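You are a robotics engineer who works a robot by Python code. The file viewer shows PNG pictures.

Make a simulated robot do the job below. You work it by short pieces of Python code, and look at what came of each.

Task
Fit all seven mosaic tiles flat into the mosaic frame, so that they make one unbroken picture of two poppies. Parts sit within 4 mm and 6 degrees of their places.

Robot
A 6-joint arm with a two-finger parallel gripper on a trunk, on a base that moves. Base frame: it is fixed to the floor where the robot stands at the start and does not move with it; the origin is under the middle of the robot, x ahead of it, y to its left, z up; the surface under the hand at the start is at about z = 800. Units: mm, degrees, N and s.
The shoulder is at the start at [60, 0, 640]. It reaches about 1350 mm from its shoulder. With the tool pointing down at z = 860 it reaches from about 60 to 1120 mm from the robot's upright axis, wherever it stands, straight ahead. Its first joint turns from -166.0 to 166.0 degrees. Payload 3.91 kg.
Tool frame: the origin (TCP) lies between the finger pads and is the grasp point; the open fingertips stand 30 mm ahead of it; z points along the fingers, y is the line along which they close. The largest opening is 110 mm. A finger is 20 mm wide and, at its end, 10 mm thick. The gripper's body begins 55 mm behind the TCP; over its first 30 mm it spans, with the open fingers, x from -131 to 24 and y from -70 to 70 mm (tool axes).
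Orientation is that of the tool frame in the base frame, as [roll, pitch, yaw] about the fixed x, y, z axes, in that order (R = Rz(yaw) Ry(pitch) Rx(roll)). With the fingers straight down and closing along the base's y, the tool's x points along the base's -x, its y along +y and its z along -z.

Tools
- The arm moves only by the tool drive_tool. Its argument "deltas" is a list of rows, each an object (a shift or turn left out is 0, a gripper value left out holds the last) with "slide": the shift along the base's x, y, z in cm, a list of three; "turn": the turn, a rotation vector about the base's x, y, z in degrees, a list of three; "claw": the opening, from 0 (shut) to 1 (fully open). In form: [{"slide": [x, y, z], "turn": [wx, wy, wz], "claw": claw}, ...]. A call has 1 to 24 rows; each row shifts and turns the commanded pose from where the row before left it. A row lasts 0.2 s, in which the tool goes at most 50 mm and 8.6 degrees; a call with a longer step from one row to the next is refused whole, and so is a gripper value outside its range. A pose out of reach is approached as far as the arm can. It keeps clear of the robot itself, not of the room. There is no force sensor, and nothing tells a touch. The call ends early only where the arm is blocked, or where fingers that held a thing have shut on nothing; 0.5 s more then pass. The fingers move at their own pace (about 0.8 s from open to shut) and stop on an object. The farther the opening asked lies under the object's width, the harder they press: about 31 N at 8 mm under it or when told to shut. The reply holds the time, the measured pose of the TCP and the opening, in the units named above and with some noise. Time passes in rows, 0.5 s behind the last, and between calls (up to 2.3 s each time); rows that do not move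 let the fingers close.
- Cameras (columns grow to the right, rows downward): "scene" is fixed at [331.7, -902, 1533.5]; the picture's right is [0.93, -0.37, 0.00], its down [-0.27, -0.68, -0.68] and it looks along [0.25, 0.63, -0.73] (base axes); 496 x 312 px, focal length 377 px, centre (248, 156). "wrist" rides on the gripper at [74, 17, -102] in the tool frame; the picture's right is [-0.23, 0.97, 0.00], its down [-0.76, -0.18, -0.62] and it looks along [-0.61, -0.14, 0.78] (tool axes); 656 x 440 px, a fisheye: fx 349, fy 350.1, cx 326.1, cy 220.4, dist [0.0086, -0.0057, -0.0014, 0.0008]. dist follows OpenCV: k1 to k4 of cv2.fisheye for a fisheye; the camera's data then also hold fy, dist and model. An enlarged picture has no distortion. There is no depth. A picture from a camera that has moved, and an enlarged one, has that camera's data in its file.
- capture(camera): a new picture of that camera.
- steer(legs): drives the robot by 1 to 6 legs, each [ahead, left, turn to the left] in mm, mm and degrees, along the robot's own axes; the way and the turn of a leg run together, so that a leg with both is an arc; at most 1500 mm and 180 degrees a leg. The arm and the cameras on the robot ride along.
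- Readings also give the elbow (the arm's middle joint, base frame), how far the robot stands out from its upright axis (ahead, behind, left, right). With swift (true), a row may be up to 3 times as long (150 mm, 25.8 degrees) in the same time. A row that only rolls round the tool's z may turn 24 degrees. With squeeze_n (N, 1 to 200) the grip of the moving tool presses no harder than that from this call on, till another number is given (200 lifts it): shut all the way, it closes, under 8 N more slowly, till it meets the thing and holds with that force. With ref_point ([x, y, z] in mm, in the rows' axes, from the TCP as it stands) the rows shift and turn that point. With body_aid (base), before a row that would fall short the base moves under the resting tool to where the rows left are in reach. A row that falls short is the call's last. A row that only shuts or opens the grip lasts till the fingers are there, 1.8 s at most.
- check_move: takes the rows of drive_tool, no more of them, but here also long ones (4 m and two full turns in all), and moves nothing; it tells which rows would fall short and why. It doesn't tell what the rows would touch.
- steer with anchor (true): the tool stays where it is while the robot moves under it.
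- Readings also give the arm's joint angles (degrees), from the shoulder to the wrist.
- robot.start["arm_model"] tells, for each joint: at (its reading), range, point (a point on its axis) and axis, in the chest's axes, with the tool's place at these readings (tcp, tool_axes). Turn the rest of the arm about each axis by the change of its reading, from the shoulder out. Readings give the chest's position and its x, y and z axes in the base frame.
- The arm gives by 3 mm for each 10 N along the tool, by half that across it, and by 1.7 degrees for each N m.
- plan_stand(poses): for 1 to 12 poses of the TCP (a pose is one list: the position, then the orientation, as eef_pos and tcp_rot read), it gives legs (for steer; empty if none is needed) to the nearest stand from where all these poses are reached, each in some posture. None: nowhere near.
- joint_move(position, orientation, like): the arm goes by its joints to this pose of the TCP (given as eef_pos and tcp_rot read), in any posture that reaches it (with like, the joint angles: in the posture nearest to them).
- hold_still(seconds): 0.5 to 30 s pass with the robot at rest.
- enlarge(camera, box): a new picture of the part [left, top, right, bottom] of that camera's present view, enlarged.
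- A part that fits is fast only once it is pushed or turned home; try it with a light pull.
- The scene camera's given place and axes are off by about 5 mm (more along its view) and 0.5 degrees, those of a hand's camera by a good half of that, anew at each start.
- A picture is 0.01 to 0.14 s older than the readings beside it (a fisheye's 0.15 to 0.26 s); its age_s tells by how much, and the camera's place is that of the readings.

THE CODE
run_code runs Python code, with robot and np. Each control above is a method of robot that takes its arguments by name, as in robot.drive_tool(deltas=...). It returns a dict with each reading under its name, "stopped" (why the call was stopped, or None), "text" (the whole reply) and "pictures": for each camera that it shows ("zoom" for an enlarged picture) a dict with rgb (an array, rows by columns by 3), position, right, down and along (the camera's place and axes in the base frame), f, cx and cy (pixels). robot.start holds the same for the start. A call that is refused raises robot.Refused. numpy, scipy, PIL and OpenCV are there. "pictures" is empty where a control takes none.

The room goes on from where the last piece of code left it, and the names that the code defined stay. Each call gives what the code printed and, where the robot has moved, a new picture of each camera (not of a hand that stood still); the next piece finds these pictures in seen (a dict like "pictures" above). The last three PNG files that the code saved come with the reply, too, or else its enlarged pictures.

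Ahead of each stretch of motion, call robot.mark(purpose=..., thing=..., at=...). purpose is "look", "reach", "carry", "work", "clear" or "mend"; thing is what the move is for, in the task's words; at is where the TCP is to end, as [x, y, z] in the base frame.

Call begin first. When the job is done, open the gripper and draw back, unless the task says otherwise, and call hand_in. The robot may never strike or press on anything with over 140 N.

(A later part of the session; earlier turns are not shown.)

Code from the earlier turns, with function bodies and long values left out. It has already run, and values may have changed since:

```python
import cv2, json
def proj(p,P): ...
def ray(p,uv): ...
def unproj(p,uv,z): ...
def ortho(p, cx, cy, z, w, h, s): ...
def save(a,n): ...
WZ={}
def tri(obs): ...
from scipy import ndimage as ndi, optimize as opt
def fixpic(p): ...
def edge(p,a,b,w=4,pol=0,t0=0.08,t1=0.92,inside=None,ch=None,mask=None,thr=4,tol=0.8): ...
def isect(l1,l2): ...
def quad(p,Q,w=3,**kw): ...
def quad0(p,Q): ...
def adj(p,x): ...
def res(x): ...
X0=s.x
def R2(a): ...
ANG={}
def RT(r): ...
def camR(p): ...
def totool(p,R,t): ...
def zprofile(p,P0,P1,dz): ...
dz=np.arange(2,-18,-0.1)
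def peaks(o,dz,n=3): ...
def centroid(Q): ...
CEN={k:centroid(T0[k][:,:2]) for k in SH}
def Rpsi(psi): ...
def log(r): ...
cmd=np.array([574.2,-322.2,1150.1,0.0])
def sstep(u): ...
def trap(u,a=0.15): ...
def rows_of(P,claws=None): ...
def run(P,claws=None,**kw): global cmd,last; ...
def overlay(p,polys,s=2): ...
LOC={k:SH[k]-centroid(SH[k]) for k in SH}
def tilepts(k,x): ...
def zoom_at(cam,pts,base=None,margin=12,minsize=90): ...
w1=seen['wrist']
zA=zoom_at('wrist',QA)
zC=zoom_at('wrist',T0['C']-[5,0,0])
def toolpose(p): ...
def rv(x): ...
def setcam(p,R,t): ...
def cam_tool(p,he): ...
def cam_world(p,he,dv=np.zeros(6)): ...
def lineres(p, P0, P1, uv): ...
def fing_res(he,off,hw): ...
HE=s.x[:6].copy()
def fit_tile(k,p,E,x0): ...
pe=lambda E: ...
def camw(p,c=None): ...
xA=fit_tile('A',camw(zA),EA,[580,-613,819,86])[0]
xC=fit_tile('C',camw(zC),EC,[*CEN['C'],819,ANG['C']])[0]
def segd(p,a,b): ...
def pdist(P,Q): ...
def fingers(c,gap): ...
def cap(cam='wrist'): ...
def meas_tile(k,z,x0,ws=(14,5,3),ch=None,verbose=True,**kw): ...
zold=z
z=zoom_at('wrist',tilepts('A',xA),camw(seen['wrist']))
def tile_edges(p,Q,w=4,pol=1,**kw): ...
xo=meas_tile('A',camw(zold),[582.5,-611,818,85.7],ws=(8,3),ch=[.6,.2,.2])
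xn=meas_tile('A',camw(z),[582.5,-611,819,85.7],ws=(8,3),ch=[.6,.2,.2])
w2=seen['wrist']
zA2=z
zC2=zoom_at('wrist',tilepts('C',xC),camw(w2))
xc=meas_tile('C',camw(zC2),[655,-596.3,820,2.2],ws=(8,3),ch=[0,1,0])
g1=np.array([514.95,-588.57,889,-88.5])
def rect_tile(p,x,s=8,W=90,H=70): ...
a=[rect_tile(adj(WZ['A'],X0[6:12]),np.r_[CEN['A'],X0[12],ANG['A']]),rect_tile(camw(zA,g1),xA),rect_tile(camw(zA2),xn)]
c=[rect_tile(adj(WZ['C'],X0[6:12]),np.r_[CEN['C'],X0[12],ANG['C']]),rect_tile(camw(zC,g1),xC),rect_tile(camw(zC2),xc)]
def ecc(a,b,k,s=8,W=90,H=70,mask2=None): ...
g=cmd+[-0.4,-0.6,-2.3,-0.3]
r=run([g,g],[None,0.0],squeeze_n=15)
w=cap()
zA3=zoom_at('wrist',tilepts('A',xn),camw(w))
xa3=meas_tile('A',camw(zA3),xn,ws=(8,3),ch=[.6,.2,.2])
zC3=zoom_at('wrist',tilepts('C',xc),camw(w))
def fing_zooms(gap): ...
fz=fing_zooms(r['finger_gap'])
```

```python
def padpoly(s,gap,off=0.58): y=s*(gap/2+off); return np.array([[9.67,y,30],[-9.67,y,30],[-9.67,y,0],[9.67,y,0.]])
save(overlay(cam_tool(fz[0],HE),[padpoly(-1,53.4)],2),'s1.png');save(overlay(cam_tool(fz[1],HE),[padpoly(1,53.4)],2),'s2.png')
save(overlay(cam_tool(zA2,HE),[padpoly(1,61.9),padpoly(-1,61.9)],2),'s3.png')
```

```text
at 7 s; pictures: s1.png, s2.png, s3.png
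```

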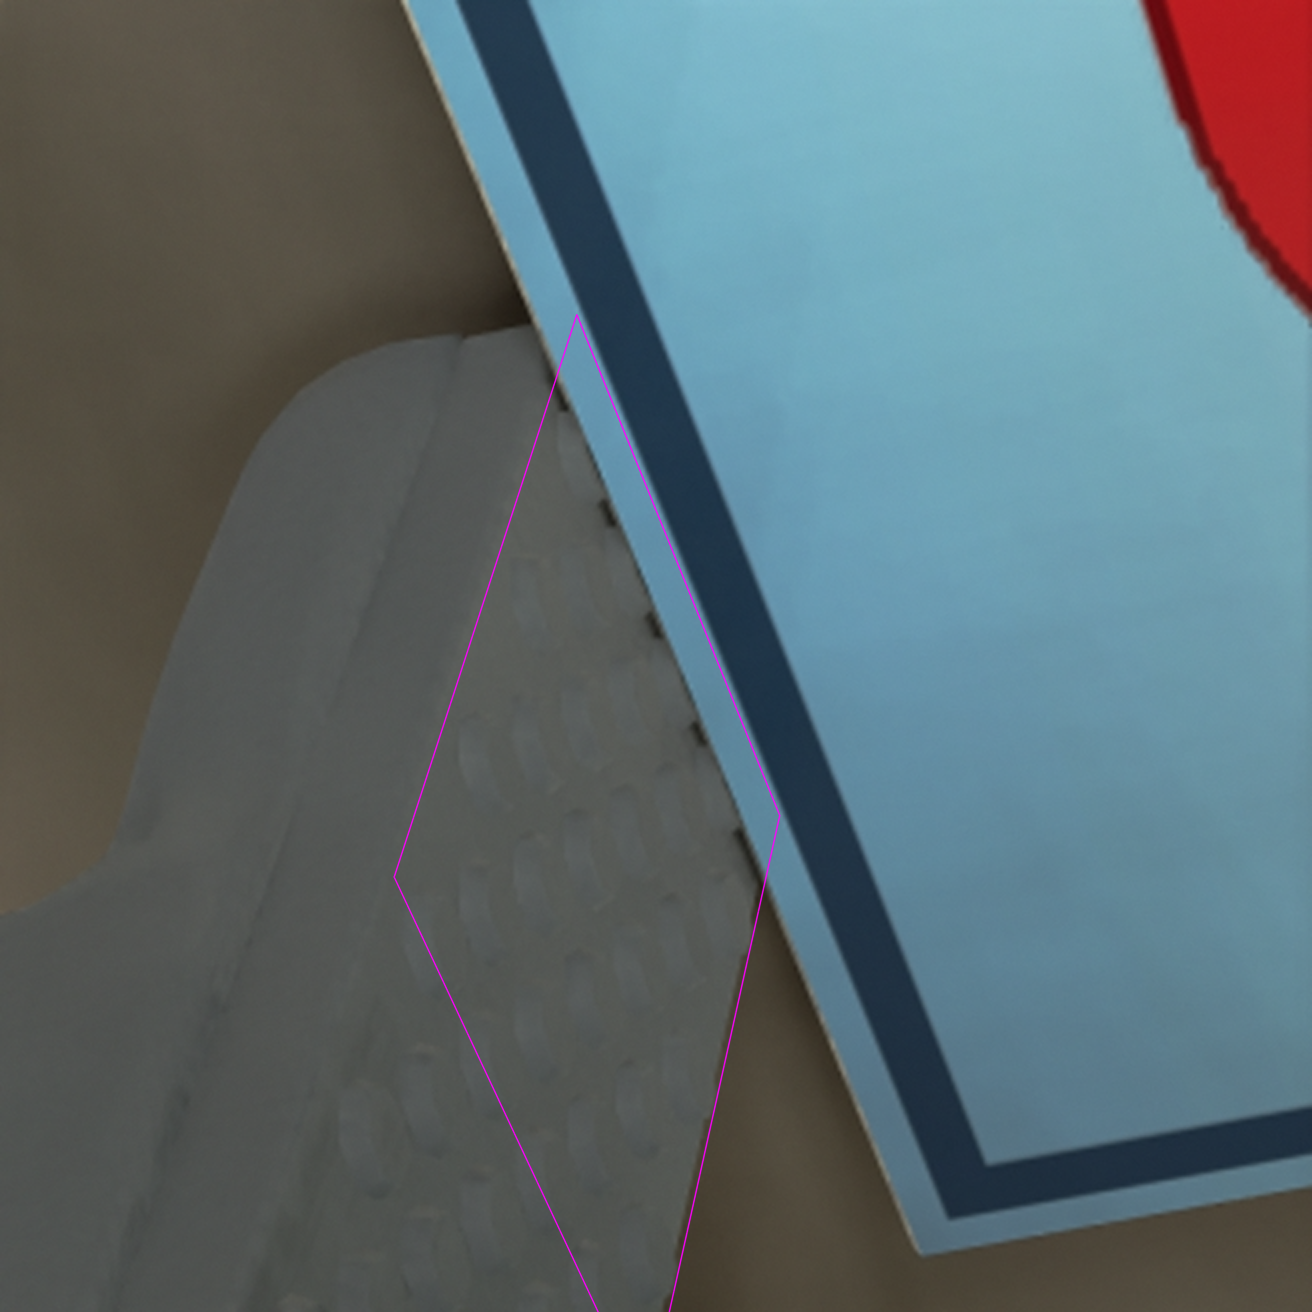

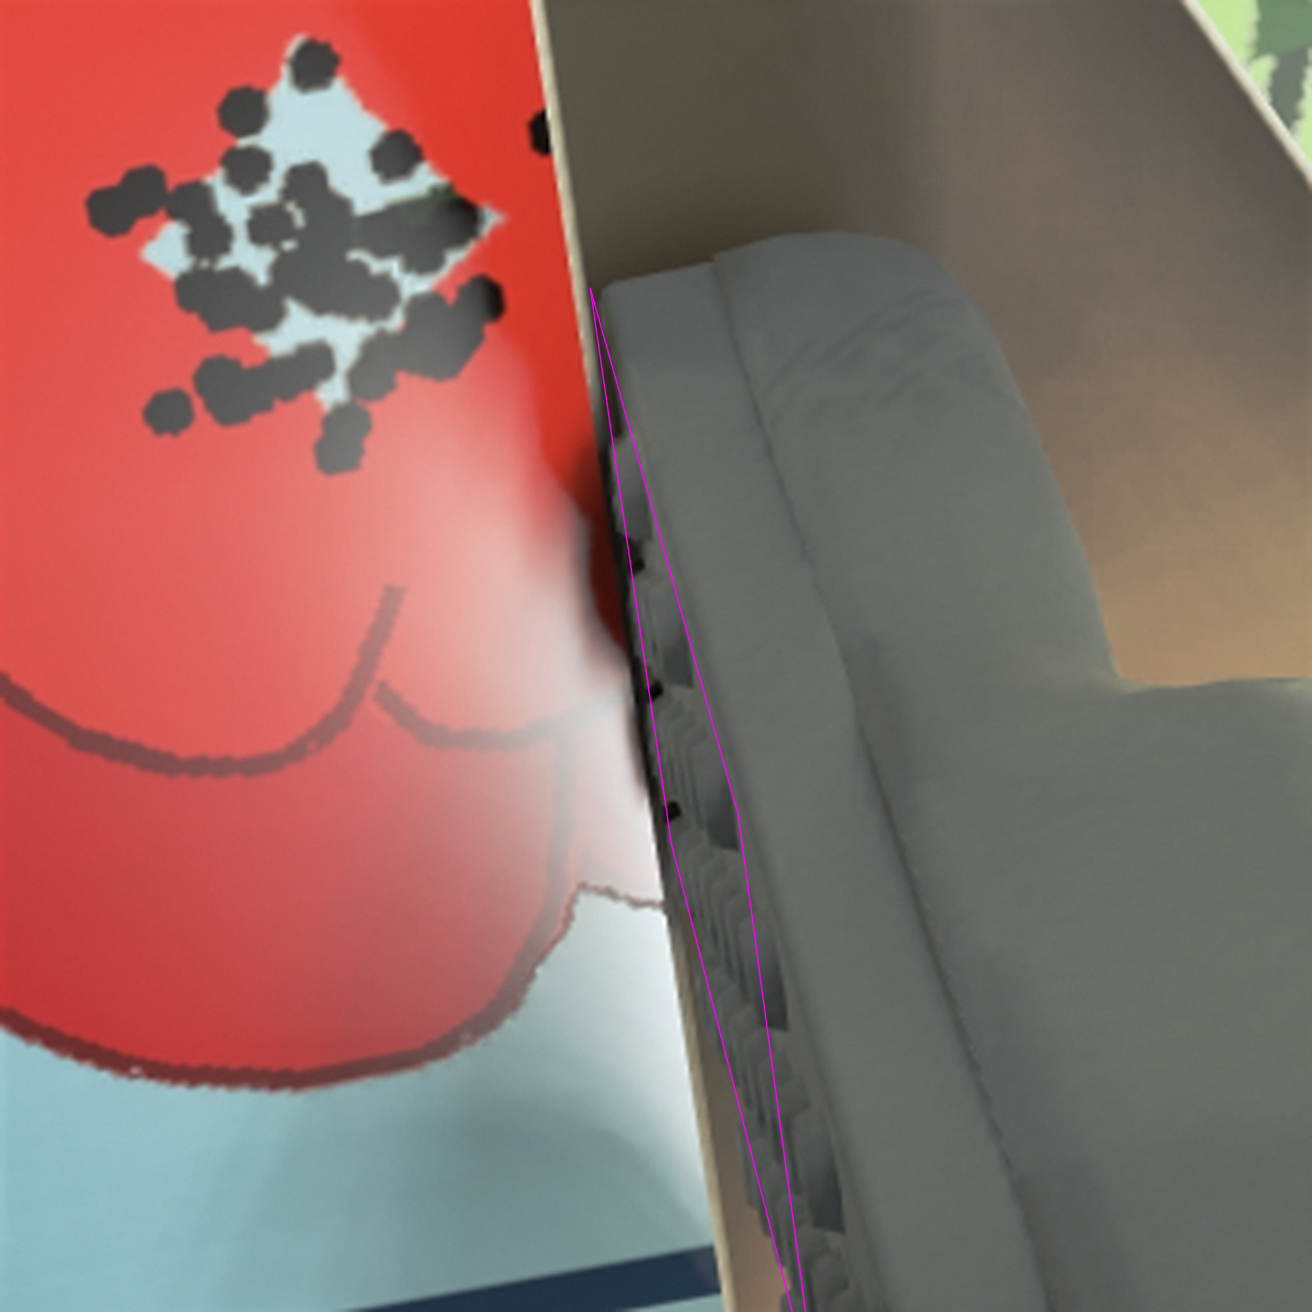

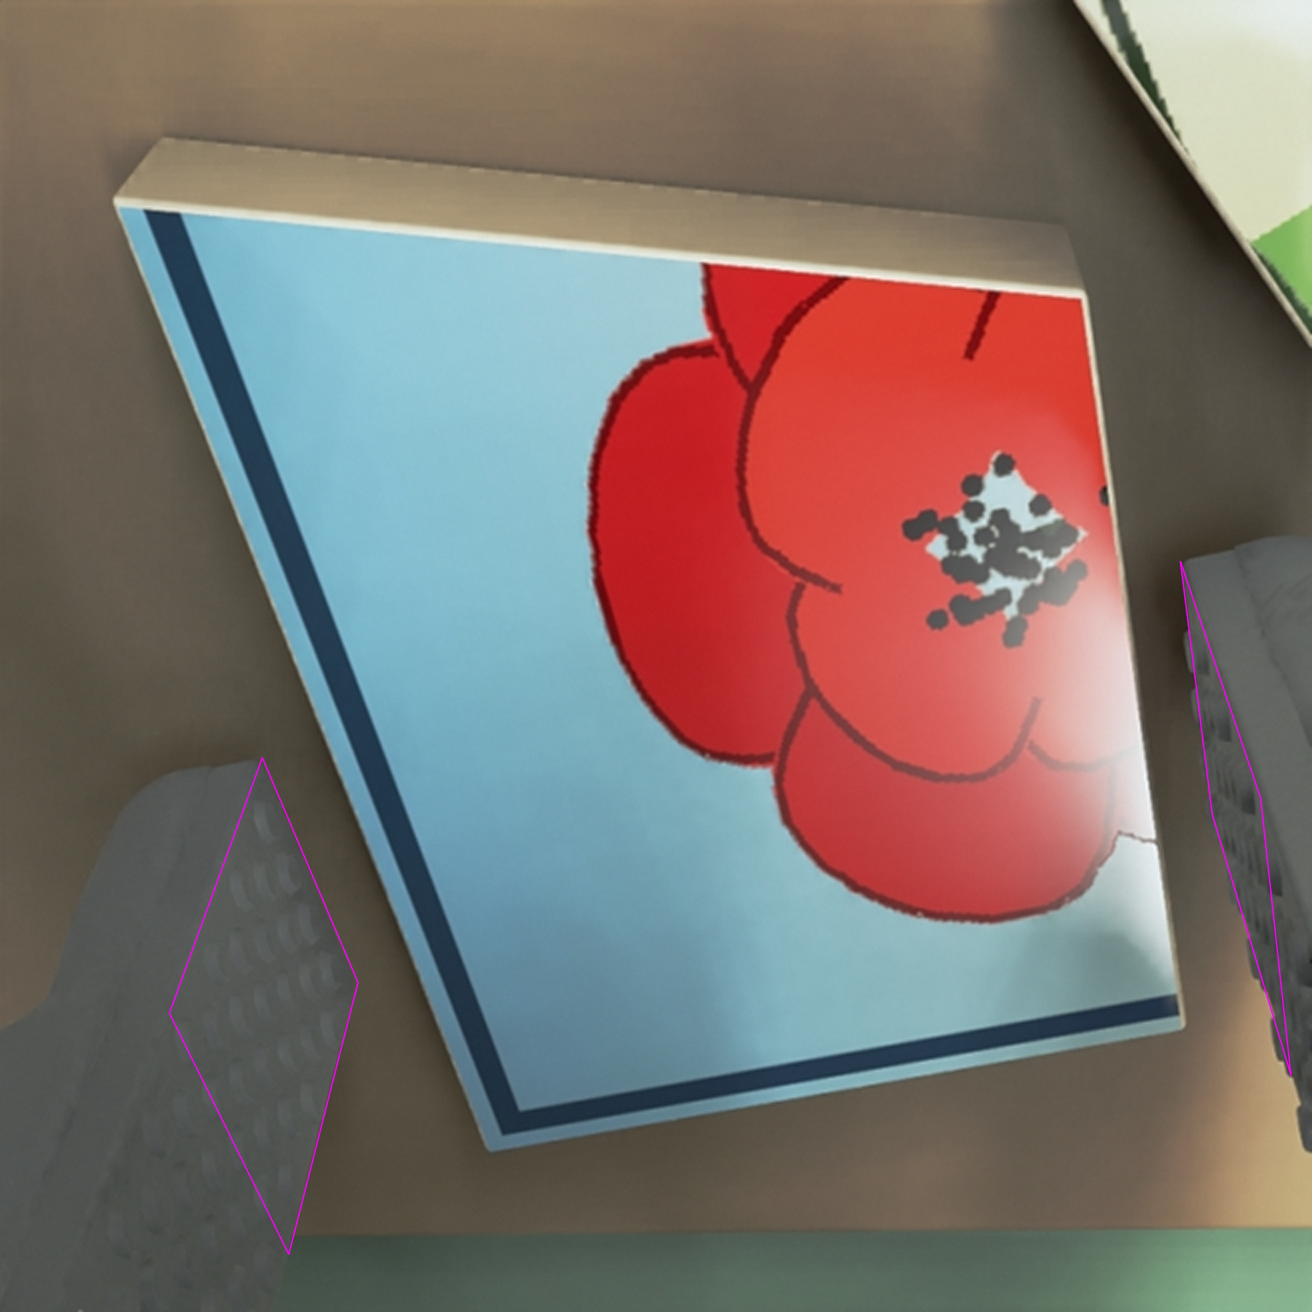

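```python
# cleaned shapes: top-left x, top-right x, bottom-right x, bottom-left x, height ; origin = grasp point (centroid x, mid height)
DIM={'A':(0,72.7,55.1,0,53.9),'D':(0,45.0,45.0,-17.85,53.9),'F':(0,44.9,32.9,0,57.85),'G':(0,30.2,39.1,-12.0,57.85),
     'B':(0,41.85,41.85,8.9,57.85),'E':(0,47.0,66.75,0,52.95),'C':(0,70.85,70.85,19.65,52.95)}
OLD=dict(LOC); TP={}
for k,(a,b,c,d,h) in DIM.items():
    Q=np.array([(a,h/2),(b,h/2),(c,-h/2),(d,-h/2)]); cy=centroid(Q)[1]; Q[:,0]-=centroid(Q)[0]; LOC[k]=Q
    TP[k]=np.r_[CEN[k]+R2(ANG[k])@[0,-cy]+[-0.8,2.8],821,ANG[k]]
FWD,FHT=60.9,84.95
LOC['fi']=np.array([(-FWD,FHT),(FWD,FHT),(FWD,-FHT),(-FWD,-FHT)]); LOC['fo']=LOC['fi']+15.2*np.sign(LOC['fi'])
FR=np.array([642.58-0.8,-388.49+2.8,821,-106.42])
GOAL={}
for k in 'AD': GOAL[k]=np.array([0,FHT-0.9-53.9/2])
for k in 'EC': GOAL[k]=np.array([0,-FHT+0.9+52.95/2])
for k in 'FGB': GOAL[k]=np.array([0,-0.475])
for k in 'AFE': GOAL[k][0]=-FWD+1.1-LOC[k][0,0]
for k in 'DBC': GOAL[k][0]=FWD-1.1-LOC[k][1,0]
GOAL['G'][0]=((GOAL['F'][0]+LOC['F'][1,0]-LOC['G'][0,0])+(GOAL['B'][0]+LOC['B'][0,0]-LOC['G'][1,0]))/2
print(GOAL)
def rel(x,c): return np.r_[(x[:2]-c[:2])@R2(c[3]),x[2]-c[2],x[3]-c[3]]
def comp(c,h): return np.r_[c[:2]+R2(c[3])@h[:2],c[2]+h[2],c[3]+h[3]]
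def tool_for(x,h,near):
    psi=x[3]-h[3]; psi+=360*np.round((near-psi)/360); return np.r_[x[:2]-R2(psi)@h[:2],x[2]-h[2],psi]
xa3=meas_tile('A',camw(zA3),xa3+[1.2,0,0.5,0],ws=(8,3),ch=[.6,.2,.2]); held=rel(xa3,cmd); print(held)
def goalpose(k,fr): return comp(fr,np.r_[GOAL[k],7.2,0])
def arc_path(a,b,up,lead=2,tail=1,vmax=40,nmin=5):
    """rise first, then flow over to b, coming down at the end"""
    dpsi=abs(b[3]-a[3]); d=np.linalg.norm(b[:2]-a[:2])
    m=int(max(np.ceil(dpsi/8.5+1.2),np.ceil(1.5*d/vmax),nmin)); n=m+lead-1+tail
    i=np.arange(1,n+1); u=np.clip((i-(lead-1))/m,0,1)
    P=np.zeros((n,4)); P[:,:2]=a[:2]+(b[:2]-a[:2])*sstep(u)[:,None]; P[:,3]=a[3]+(b[3]-a[3])*trap(u,min(0.5,max(1.2/m,1-dpsi/8.5/m-0.01)))
    top=max(a[2]+up,b[2]); k2=min(4,n-3)
    P[:,2]=a[2]+(top-a[2])*np.sin(np.clip(i/3.5,0,1)*np.pi/2)+(b[2]-top)*sstep((i-(n-k2))/k2)
    P[-1]=b
    return P
hov=tool_for(goalpose('A',FR),held,73)+[0,0,14,0]
P=arc_path(cmd,hov,42); print(len(P)); print(P[[0,1,2,3,-4,-3,-2,-1]])
print(robot.check_move(deltas=rows_of(P))['text'])
robot.mark(purpose='carry',thing='mosaic tile with the big poppy (top left)',at=[float(v) for v in hov[:3]-[0,0,14]])
r=run(P); robot.hold_still(seconds=0.5)
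w=cap(); print(toolpose(w)[1])
save(overlay(camw(w),[tilepts('A',comp(cmd,held)),tilepts('fi',FR),tilepts('fo',FR)],2),'s1.png')
```

```text
{'A': array([-27.65,  57.1 ]), 'D': array([32.59, 57.1 ]), 'E': array([-31.08, -57.57]), 'C': array([ 29.02, -57.57]), 'F': array([-40.2 ,  -0.47]), 'G': array([ 0.68, -0.47]), 'B': array([41.01, -0.47])}
[(0, 0.35, 221, 221), (1, 0.09, 211, 211), (2, 0.39, 125, 160), (3, 0.04, 152, 152)]
A [ 582.85 -612.25  819.86   85.5 ] [-0.14  0.07  0.01  0.03  0.09 -0.25  0.01  0.03]
[ -6.75  -0.2  -25.55 179.92]
23
[[ 582.53 -619.    863.63  -94.42]
 [ 583.35 -617.35  878.25  -90.88]
 [ 585.68 -612.63  886.36  -82.53]
 [ 589.38 -605.14  887.41  -74.04]
 [ 702.93 -375.15  884.34   61.78]
 [ 705.26 -370.42  877.58   70.12]
 [ 706.07 -368.77  870.82   73.66]
 [ 706.07 -368.77  867.75   73.66]]
every row is in reach
stopped None t 12.2 [703.1, -367.9, 867.7] [179.8, 0.2, -106.4] 53.4 [29.9, 15.5, 0.0, 92.2, 0.2, 72.4, -103.5] cmd [ 706.07 -368.77  867.75   73.66]
[ 702.72 -368.    869.67]
at 13 s; pictures: scene, wrist, s1.png
```

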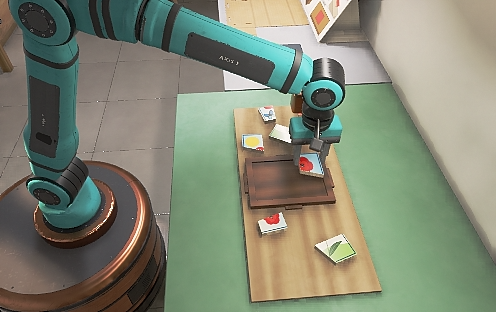

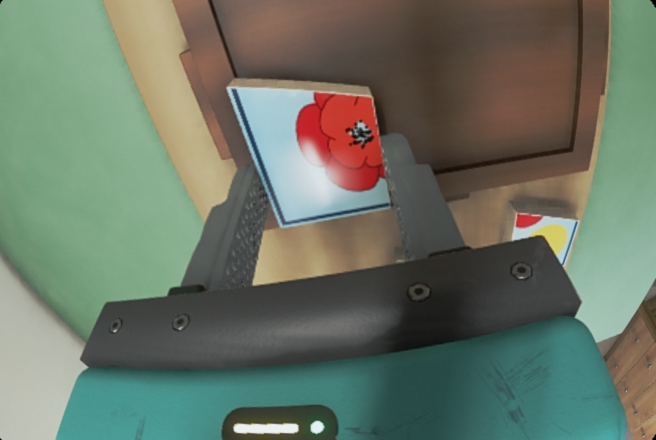

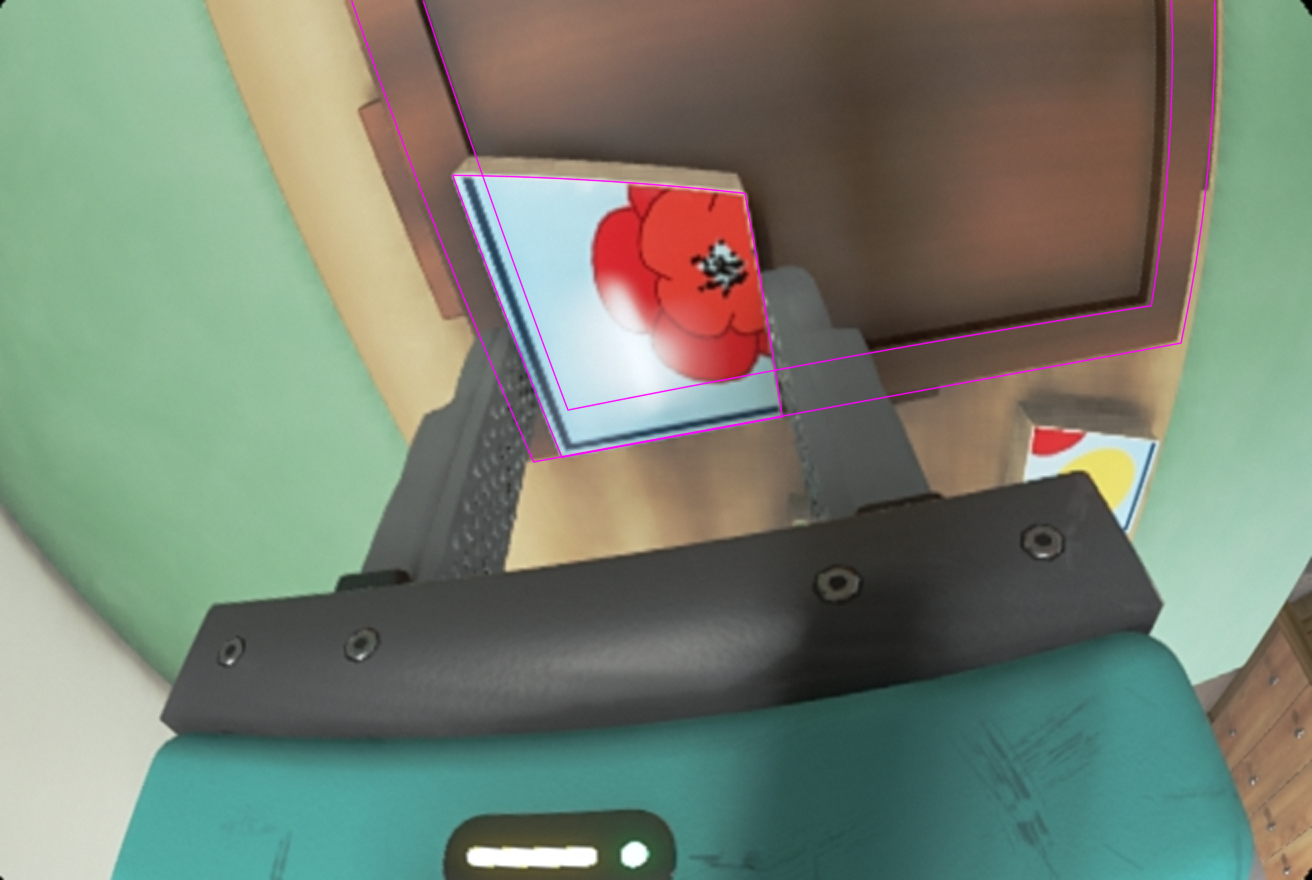

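```python
def box3(x0,x1,y0,y1,z0,z1): return np.array([(x,y,z) for x in (x0,x1) for y in (y0,y1) for z in (z0,z1)],float)
def occl(p,gap,solids=(),grow=6):
    """mask of free view. p: raw zoom picture; solids: world point sets"""
    m=np.zeros(p['rgb'].shape[:2],np.uint8); q=cam_tool(p,HE); qw=camw(p)
    L=[]
    for s in (-1,1):
        L+=[(q,box3(-11,11,s*(gap/2-0.3),s*(gap/2+12),10,30.3)),(q,box3(-12,12,s*(gap/2-0.3),s*(gap/2+18),-55,14))]
    L+=[(q,box3(-5,25,y,y+10,-60,-54)) for y in range(-72,72,8)]
    L+=[(qw,S) for S in solids]
    for c,S in L:
        if ((S-c['position'])@c['along']).min()<5: continue
        cv2.fillConvexPoly(m,cv2.convexHull(np.round(proj(c,S)).astype(np.int32)),1)
    m=cv2.dilate(m,np.ones((2*grow+1,)*2,np.uint8))
    H,W=m.shape
    return lambda C:m[np.clip(C[:,1].astype(int),0,H-1),np.clip(C[:,0].astype(int),0,W-1)]==0
def solid(k,x): P=tilepts(k,x); return np.vstack([P,P-[0,0,12.3]])
def seg_edge(p,P0,P1,inside,w,pol,mask,**kw):
    t=np.linspace(0.02,0.98,200)[:,None]; L=P0+(P1-P0)*t; ok=((L-p['position'])@p['along'])>10
    uv=proj(p,L); H,W=p['rgb'].shape[:2]
    ok&=(uv[:,0]>0)&(uv[:,0]<W)&(uv[:,1]>0)&(uv[:,1]<H)
    if mask is not None and ok.any(): ok[ok]=mask(uv[ok])
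    if ok.sum()<8: return None
    a,b=uv[ok][[0,-1]]; mid=L[ok].mean(0); ins=proj(p,mid+(inside-mid)*0.05)
    return edge(p,a,b,w=w,pol=pol,inside=ins,mask=mask,t0=0,t1=1,**kw)
def poly6(k,x):
    P=np.c_[LOC[k]@R2(x[3]).T,np.zeros(4)]
    if len(x)>4: P=P@rv([x[4],x[5],0]).T
    return P+x[:3]
def meas_frame(zs,x0,gap,solids,ws=(12,4,3),show=True,skip=(),thr=1.5):
    x=np.r_[x0[:4],0,0]; cams=[camw(z) for z in zs]; masks=[occl(z,gap,solids) for z in zs]
    for w in ws:
        O=[]
        for j,(p,m) in enumerate(zip(cams,masks)):
            for k in ('fi','fo'):
                P=poly6(k,x)
                for i in range(4):
                    if (j,k,i) in skip or (k,i) in skip: continue
                    d=P[(i+1)%4]-P[i]; out=np.array([-d[1],d[0],0])/np.linalg.norm(d)
                    if (p['position']-P[i])@out>-6: continue
                    e=seg_edge(p,P[i],P[(i+1)%4],P.mean(0),w,-1,m,thr=thr)
                    if e is not None and e[2]>=15 and e[2]>0.35*e[3]: O.append((j,k,i,e))
        def f(x):
            P={k:poly6(k,x) for k in ('fi','fo')}
            return np.concatenate([lineres(cams[j],P[k][i],P[k][(i+1)%4],e[0]) for j,k,i,e in O]+[x[4:6]/0.2*0.07])
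        x=opt.least_squares(f,x,loss='cauchy' if w<6 else 'soft_l1',f_scale=0.15).x
    rs=f(x)
    print('frame',x,'rms',rs.std().round(3)); print('  '+' '.join(f"{j}{k}{i}:{e[2]}/{e[3]}({rs[2*n]:.2f},{rs[2*n+1]:.2f})" for n,(j,k,i,e) in enumerate(O)))
    if show:
        ims=[]
        for j,p in enumerate(cams):
            im=overlay(p,[poly6('fi',x),poly6('fo',x)]+[S[:4] for S in solids],1)
            for jj,k,i,e in O:
                if jj==j:
                    for q in e[0]: cv2.circle(im,(int(round(q[0])),int(round(q[1]))),5,(0,255,255),1)
            ims.append(im)
        if len(ims)%2: ims.append(ims[0]*0)
        save(np.vstack([np.hstack(ims[i:i+2]) for i in range(0,len(ims),2)]),'frame.png')
    return x
def overlay(p,polys,s=2):
    im=cv2.resize(p['rgb'],None,fx=s,fy=s,interpolation=cv2.INTER_CUBIC).copy()
    for Q in polys:
        for i in range(len(Q)):
            a,b=Q[i],Q[(i+1)%len(Q)]; n=2*int(np.linalg.norm(b-a)/6)+2
            L=a+(b-a)*np.linspace(0,1,n)[:,None]; ok=((L-p['position'])@p['along'])>10
            uv=np.round(np.clip((proj(p,L)+0.5)*s-0.5,-1e5,1e5)*16).astype(int)
            for j in range(0,n,2):
                if ok[j] and ok[j+1]: cv2.line(im,tuple(map(int,uv[j])),tuple(map(int,uv[j+1])),(255,0,255),1,cv2.LINE_AA,4)
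    return im
def wz(b): return fixpic(robot.enlarge(camera='wrist',box=list(b))['pictures']['zoom'])
zt=zoom_at('wrist',tilepts('A',comp(cmd,held)),camw(w)); xh=meas_tile('A',camw(zt),comp(cmd,held),ws=(4,3),ch=[.6,.2,.2]); print(rel(xh,cmd),held)
zs=[wz(b) for b in ([150,0,280,130],[420,40,620,210],[120,0,400,20],[450,0,640,20])]
fr=meas_frame(zs,FR+[2,0,-2,0],53.9,[solid('A',xh)])
```

```text
[(0, 0.31, 200, 220), (1, 0.07, 211, 211), (2, 0.32, 120, 159), (3, 0.07, 152, 152)]
A [ 704.1  -375.2   842.58  253.52] [-0.12 -0.02  0.07  0.05 -0.13 -0.04  0.09  0.05]
[ -6.72   0.09 -25.17 179.86] [ -6.75  -0.2  -25.55 179.92]
frame [ 643.09 -386.08  820.86 -106.31   -0.03   -0.03] rms 0.095
  0fi0:231/232(-0.10,0.05) 0fo0:347/354(0.03,0.00) 1fi2:222/222(-0.06,-0.04) 1fi3:154/154(-0.08,-0.08) 1fo2:134/248(0.07,0.06) 1fo3:158/165(0.02,0.05) 2fi0:140/140(-0.08,-0.04) 2fi1:224/224(-0.06,-0.06) 2fo0:254/262(0.10,0.01) 2fo1:192/192(0.02,0.04) 3fi1:237/237(-0.06,-0.07) 3fi2:329/329(-0.07,-0.08) 3fo1:19/21(0.29,0.31) 3fo2:201/346(0.05,0.06)
at 13 s; pictures: frame.png
```

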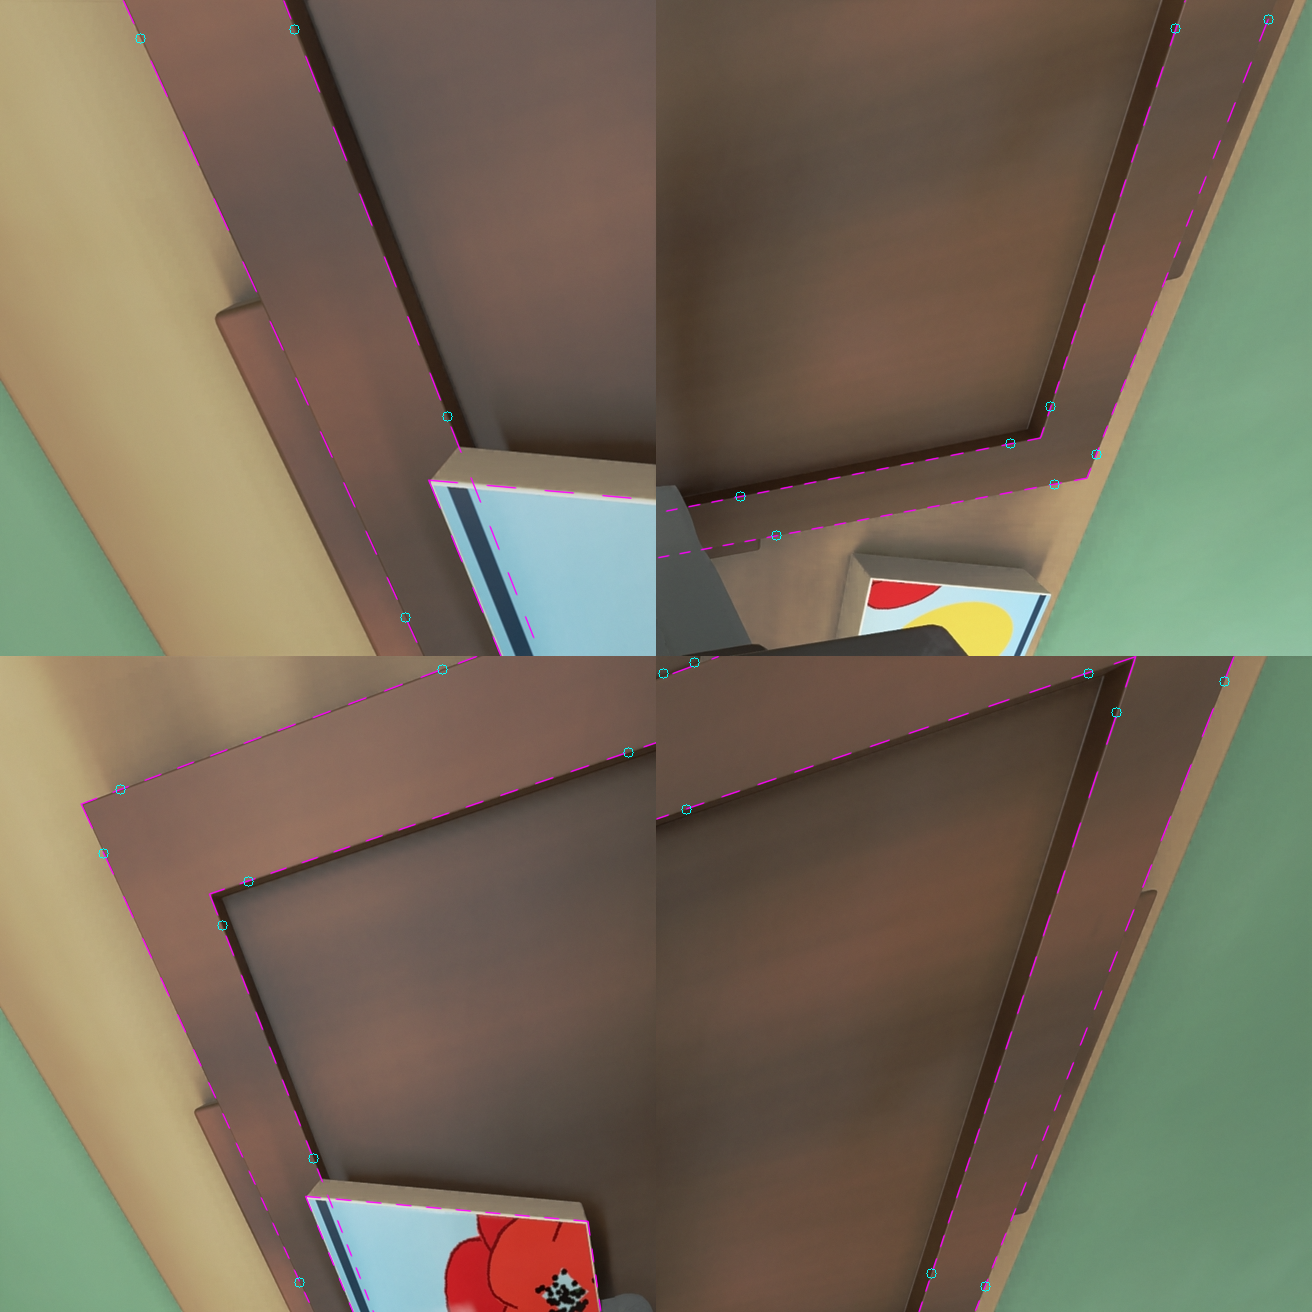

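```python
FWD,FHT=60.97,85.0
LOC['fi']=np.array([(-FWD,FHT),(FWD,FHT),(FWD,-FHT),(-FWD,-FHT)]); LOC['fo']=LOC['fi']+15.08*np.sign(LOC['fi'])
fr=meas_frame(zs,fr,53.9,[solid('A',xh)],ws=(3,),show=False)
Pf=poly6('fi',fr)
print(peaks(zprofile(camw(zs[1]),Pf[3],Pf[3]+(Pf[0]-Pf[3])*0.5,dz),dz),peaks(zprofile(camw(zt),*tilepts('A',xh)[1:3],dz),dz))
held=rel(xh,cmd); print('tile in frame',rel(xh,fr),GOAL['A'])
g=tool_for(goalpose('A',fr),held,cmd[3]); print(g-cmd)
def down_path(a,g,n=4,settle=2):
    u=np.arange(1,n+1)/n; l=sstep(u*n/1.5)
    P=a+(g-a)*np.c_[l,l,sstep(u),l]; return np.vstack([P]+[g]*settle)
r=run(down_path(cmd,g))
w=cap(); print(toolpose(w)[1])
zt=zoom_at('wrist',tilepts('A',comp(cmd,held)),camw(w)); xh=meas_tile('A',camw(zt),comp(cmd,held),ws=(6,3),ch=[.6,.2,.2]); print(rel(xh,cmd),held)
zs=[wz(b) for b in ([150,0,280,130],[420,60,640,230],[120,0,400,20],[450,0,640,20])]
fr=meas_frame(zs,fr,53.9,[solid('A',xh)]); print('tile in frame',rel(xh,fr),GOAL['A'])
```

```text
frame [ 643.06 -386.02  820.94 -106.33   -0.07   -0.09] rms 0.137
  0fi0:231/232(-0.15,0.00) 0fo0:346/353(0.06,0.04) 1fi2:223/223(-0.12,-0.07) 1fi3:154/154(-0.17,-0.20) 1fo2:133/248(0.11,0.14) 1fo3:158/165(0.04,0.03) 2fi0:140/140(-0.13,-0.09) 2fi1:224/224(-0.13,-0.10) 2fo0:254/262(0.12,0.05) 2fo1:192/192(0.04,0.09) 3fi1:237/237(-0.09,-0.07) 3fi2:329/329(-0.16,-0.12) 3fo1:19/22(0.36,0.36) 3fo2:201/346(0.07,0.13)
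[(-0.3, 4.2), (-5.2, 1.6), (-8.9, 0.4)] [(-12.4, 8.3), (-0.2, 7.1), (1.6, 6.5)]
tile in frame [-27.55  55.54  21.64 359.84] [-27.65  57.1 ]
[  1.51  -0.34 -14.44   0.16]
stopped None t 14.3 [705.3, -368.5, 853.8] [179.9, -0.1, -106.3] 53.4 [29.7, 15.9, 0.0, 93.1, -0.1, 70.8, -103.4] cmd [ 707.59 -369.11  853.31   73.82]
[ 704.08 -368.02  854.73]
[(0, 0.28, 194, 221), (1, 0.1, 211, 211), (2, 0.34, 121, 160), (3, 0.03, 152, 152)]
A [ 705.65 -375.62  827.85  253.77] [-0.09  0.06  0.04 -0.02 -0.01 -0.01  0.07 -0.05]
[ -6.79   0.05 -25.46 179.96] [ -6.72   0.09 -25.17 179.86]
frame [ 642.82 -386.66  819.96 -106.07   -0.16    0.01] rms 0.1
  0fi0:240/242(-0.13,0.03) 0fo0:293/356(0.06,0.04) 1fi2:210/210(-0.10,-0.08) 1fi3:152/152(-0.17,-0.24) 1fo2:121/235(0.12,0.15) 1fo3:152/161(0.05,-0.00) 2fi0:149/149(-0.11,-0.09) 2fi1:234/234(-0.09,-0.07) 2fo0:224/273(0.11,0.05) 2fo1:157/157(0.06,0.11) 3fi1:207/207(-0.06,-0.03) 3fi2:344/344(-0.09,-0.10) 3fo2:176/329(0.13,0.12)
tile in frame [-28.    57.32   7.89 359.85] [-27.65  57.1 ]
at 14 s; pictures: scene, wrist, frame.png
```

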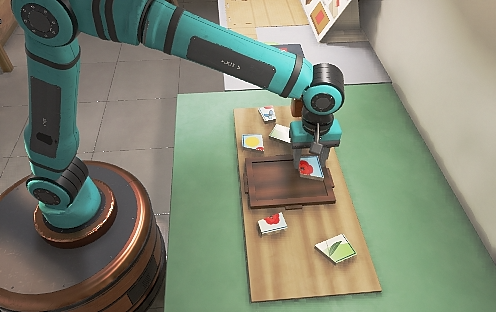

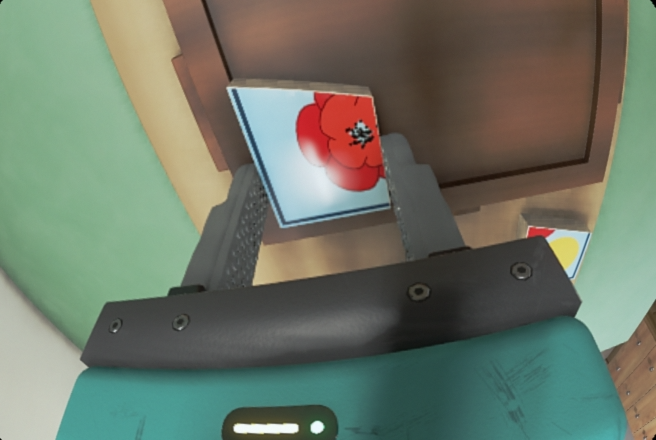

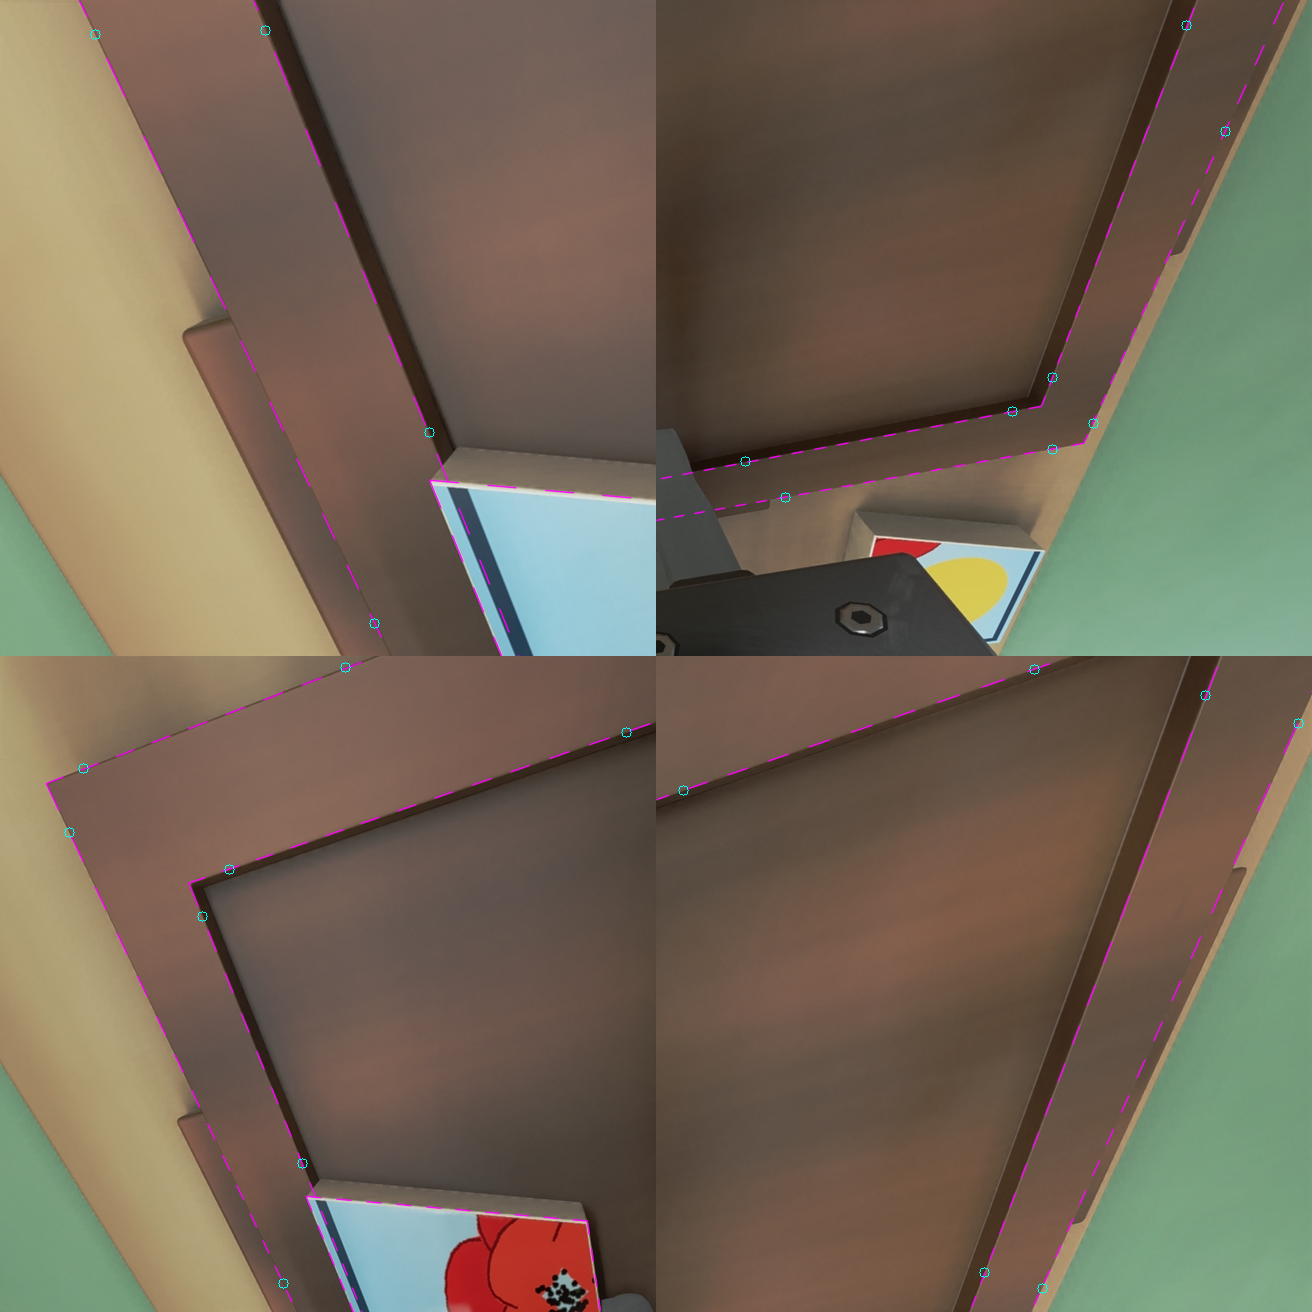

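```python
FWD,FHT=60.87,84.9
LOC['fi']=np.array([(-FWD,FHT),(FWD,FHT),(FWD,-FHT),(-FWD,-FHT)]); LOC['fo']=LOC['fi']+15.32*np.sign(LOC['fi'])
NAME={'A':'mosaic tile with the big poppy (top left)','D':'mosaic tile with the sun (top right)','E':'mosaic tile with the left leaf (bottom left)','C':'mosaic tile with the right leaf (bottom right)','F':'mosaic tile with the butterfly (middle left)','G':'mosaic tile with both poppies (centre)','B':'mosaic tile with the small poppy (middle right)'}
OFF=np.array([-0.8,2.8,821-X0[12],0])
def scam(p): return adj(p,X0[:6]+np.r_[OFF[:3],0,0,0])
def scene_check(k):
    z=scam(zoom_at('scene',tilepts(k,TP[k]),scam(robot.start['pictures']['scene']),minsize=80))
    E=tile_edges(z,proj(z,tilepts(k,TP[k])),w=3,ch=[1,0,0]); P=tilepts(k,TP[k])
    print(k,'scene',[(i,e[2],e[3],lineres(z,P[i],P[(i+1)%4],e[0])) for i,e in E])
    return sum(e[2]>0.6*e[3] for i,e in E)>=2
def mk(purpose,k,p): robot.mark(purpose=purpose,thing=NAME[k],at=[float(v) for v in p[:3]])
PL={'A':rel(xh,fr)}
assert scene_check('D')
def hover_pose(k,near,h=10):
    psi=TP[k][3]+180*np.round((near-TP[k][3])/180); return np.r_[TP[k][:2],TP[k][2]+30+h,psi]
def look_tile(k,gap,x0=None,ws=(22,8,3),ch=[.6,.2,.2]):
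    w=cap(); x0=TP[k] if x0 is None else x0
    z=zoom_at('wrist',tilepts(k,x0),camw(w),margin=22); p=camw(z)
    x=meas_tile(k,p,x0,ws=ws,ch=ch,mask=occl(z,gap,grow=2))
    save(overlay(p,[tilepts(k,x)],1),'tile.png'); return x,z
g=cmd+[0,0,-0.6,0]
mk('clear','A',g)
r=run([g,g],[None,70/110])
h=hover_pose('D',73); mk('reach','D',h-[0,0,14.5,0])
P=arc_path(cmd,h,32); print(P)
r=run(np.vstack([P,h,h]))
xD,zD=look_tile('D',70); print(TP['D'])
```

```text
D scene [(0, 31, 31, array([ 0.17, -0.05])), (1, 51, 51, array([0.11, 0.09])), (2, 43, 43, array([0.22, 0.3 ])), (3, 55, 55, array([0. , 0.1]))]
stopped None t 15.0 [705.2, -368.5, 852.9] [179.9, -0.1, -106.2] 70.4 [29.8, 15.9, 0.0, 93.3, -0.1, 70.7, -103.6] cmd [ 707.59 -369.11  852.71   73.82]
[[ 707.59 -369.11  866.59   73.82]
 [ 702.02 -361.72  877.73   73.75]
 [ 687.68 -342.65  883.91   73.55]
 [ 668.07 -316.57  884.71   73.21]
 [ 646.69 -288.17  884.71   72.77]
 [ 627.08 -262.09  881.     72.44]
 [ 612.74 -243.02  872.85   72.23]
 [ 607.17 -235.63  864.7    72.17]
 [ 607.17 -235.63  861.     72.17]]
stopped None t 17.5 [604.1, -234.6, 860.1] [-180.0, 0.0, -107.7] 70.4 [23.4, 1.8, 0.0, 110.3, 0.1, 67.6, -95.5] cmd [ 607.17 -235.63  861.     72.17]
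[(0, 0.34, 69, 118), (1, 0.26, 77, 140), (2, 0.3, 93, 170), (3, 0.34, 95, 182)]
D [ 608.54 -236.66  816.71   74.27] [ 0.51 -0.02  0.   -0.45  0.62 -0.05  0.01 -0.45]
[ 607.17 -235.63  821.     72.17]
at 17 s; pictures: scene, wrist, tile.png
```

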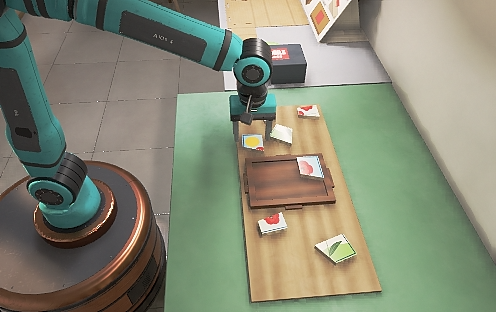

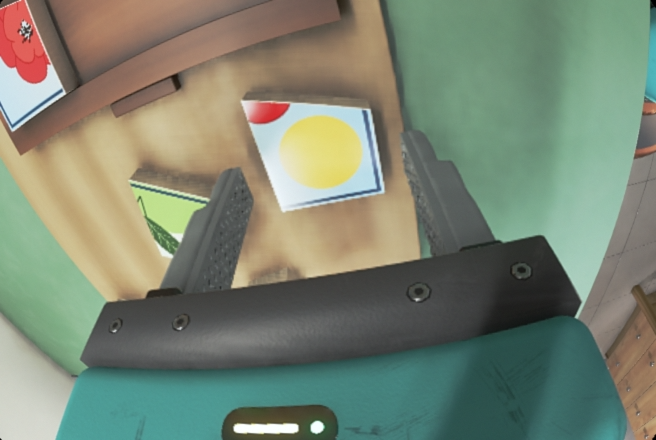

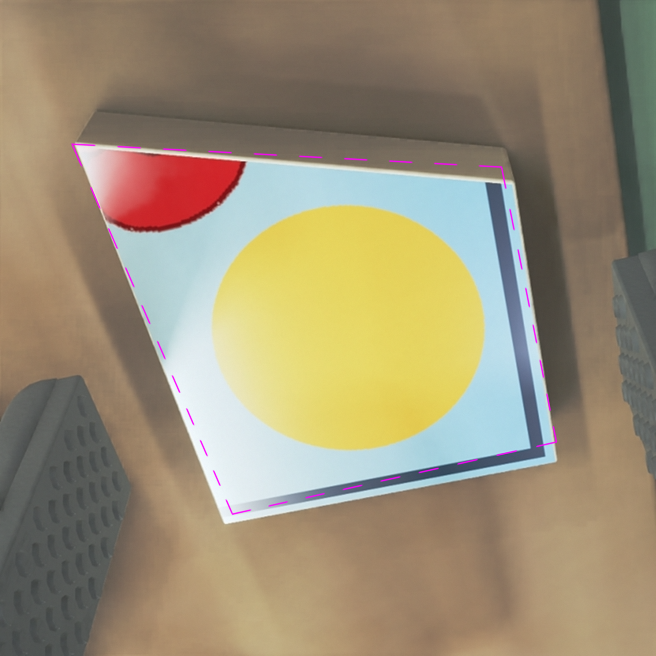

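```python
BORD={'A':(0,3),'D':(0,1),'F':(3,),'G':(),'B':(1,),'E':(2,3),'C':(1,2)}
def meas_tile(k,p,x0,ws=(14,5),ch=[.6,.2,.2],mask=None,verbose=True,tilt=False):
    x=np.array(x0[:4],float)
    def line(x,i,ins):
        P=poly6(k,x); a,b=P[i],P[(i+1)%4]; d=(b-a)/np.linalg.norm(b-a); n=np.array([d[1],-d[0],0])
        return a+n*ins+d*3,b+n*ins-d*3,P.mean(0)
    for st,w in enumerate(list(ws)+[3,2.5]):
        O=[]
        for i in range(4):
            ins=1.45 if (i in BORD[k] and st<len(ws)) else 0
            a,b,c=line(x,i,ins); e=seg_edge(p,a,b,c,w,-1 if ins else 1,mask,ch=ch,thr=2)
            if e is not None: O.append((i,ins,e))
        f=lambda x:np.concatenate([lineres(p,*line(x,i,ins)[:2],e[0]) for i,ins,e in O]+[(x[:4]-x0[:4])*0.002])
        x=opt.least_squares(f,x,loss='soft_l1',f_scale=0.15).x
    if verbose: print(k,x,f(x)[:-4],[(i,e[2],e[3]) for i,_,e in O])
    if tilt: print('   with tilt',opt.least_squares(f,np.r_[x,0,0]).x)
    return x
def look_tile(k,gap,x0=None,ws=(22,8),ch=[.5,.3,.2],**kw):
    w=cap(); x0=TP[k] if x0 is None else x0
    z=zoom_at('wrist',tilepts(k,x0),camw(w),margin=18); p=camw(z)
    x=meas_tile(k,p,x0,ws=ws,ch=ch,mask=occl(z,gap,grow=2),**kw)
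    save(overlay(p,[tilepts(k,x)],1),'tile.png'); return x,z
xD,zD=look_tile('D',70,tilt=True)
```

```text
D [ 607.91 -236.94  821.18   72.23] [ 0.01 -0.03  0.05 -0.03 -0.02  0.01 -0.03  0.05] [(0, 124, 124), (1, 152, 152), (2, 187, 187), (3, 200, 200)]
   with tilt [ 607.92 -236.95  821.19   72.26    0.06    0.1 ]
at 17 s; pictures: tile.png
```

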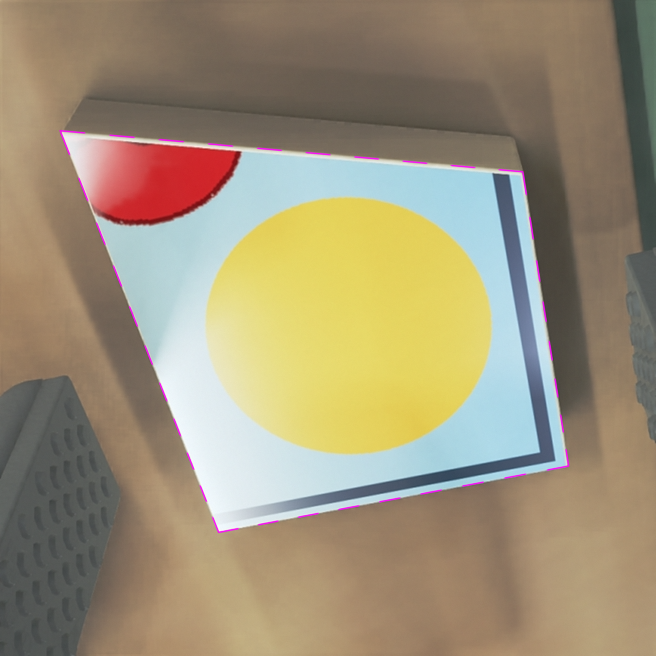

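```python
def grasp(k,x,depth,gap,shift=0):
    global held
    psi=x[3]+180*np.round((cmd[3]-x[3])/180)
    g=np.r_[x[:2]+R2(x[3])@[shift,0],x[2]+30-depth,psi]
    for o in TP:
        if o!=k and o not in PL:
            d=min(pdist(f,tilepts(o,TP[o])[:,:2]) for f in fingers(g,gap))
            assert d>3,(o,d)
    mk('reach',k,g)
    P=down_path(cmd,g,3,2)
    r=run(P,[None]*4+[0.0],squeeze_n=15)
    xh,z=look_tile(k,DIM[k][4]+2,x0=x,ws=(12,5)); held=rel(xh,cmd); print('held',held)
    return r
r=grasp('D',xD,5.2,70.4)
```

```text
stopped None t 19.6 [605.8, -235.7, 845.6] [-180.0, 0.0, -107.8] 53.2 [23.4, 2.4, 0.0, 111.3, 0.1, 66.2, -95.6] cmd [ 607.91 -236.94  845.98   72.23]
D [ 607.88 -237.49  821.58   72.38] [-0.26  0.03  0.07  0.05 -0.02 -0.06  0.02  0.09] [(0, 87, 122), (1, 154, 154), (2, 102, 102), (3, 205, 205)]
held [ -0.53  -0.14 -24.4    0.16]
at 20 s; pictures: scene, wrist, tile.png
```

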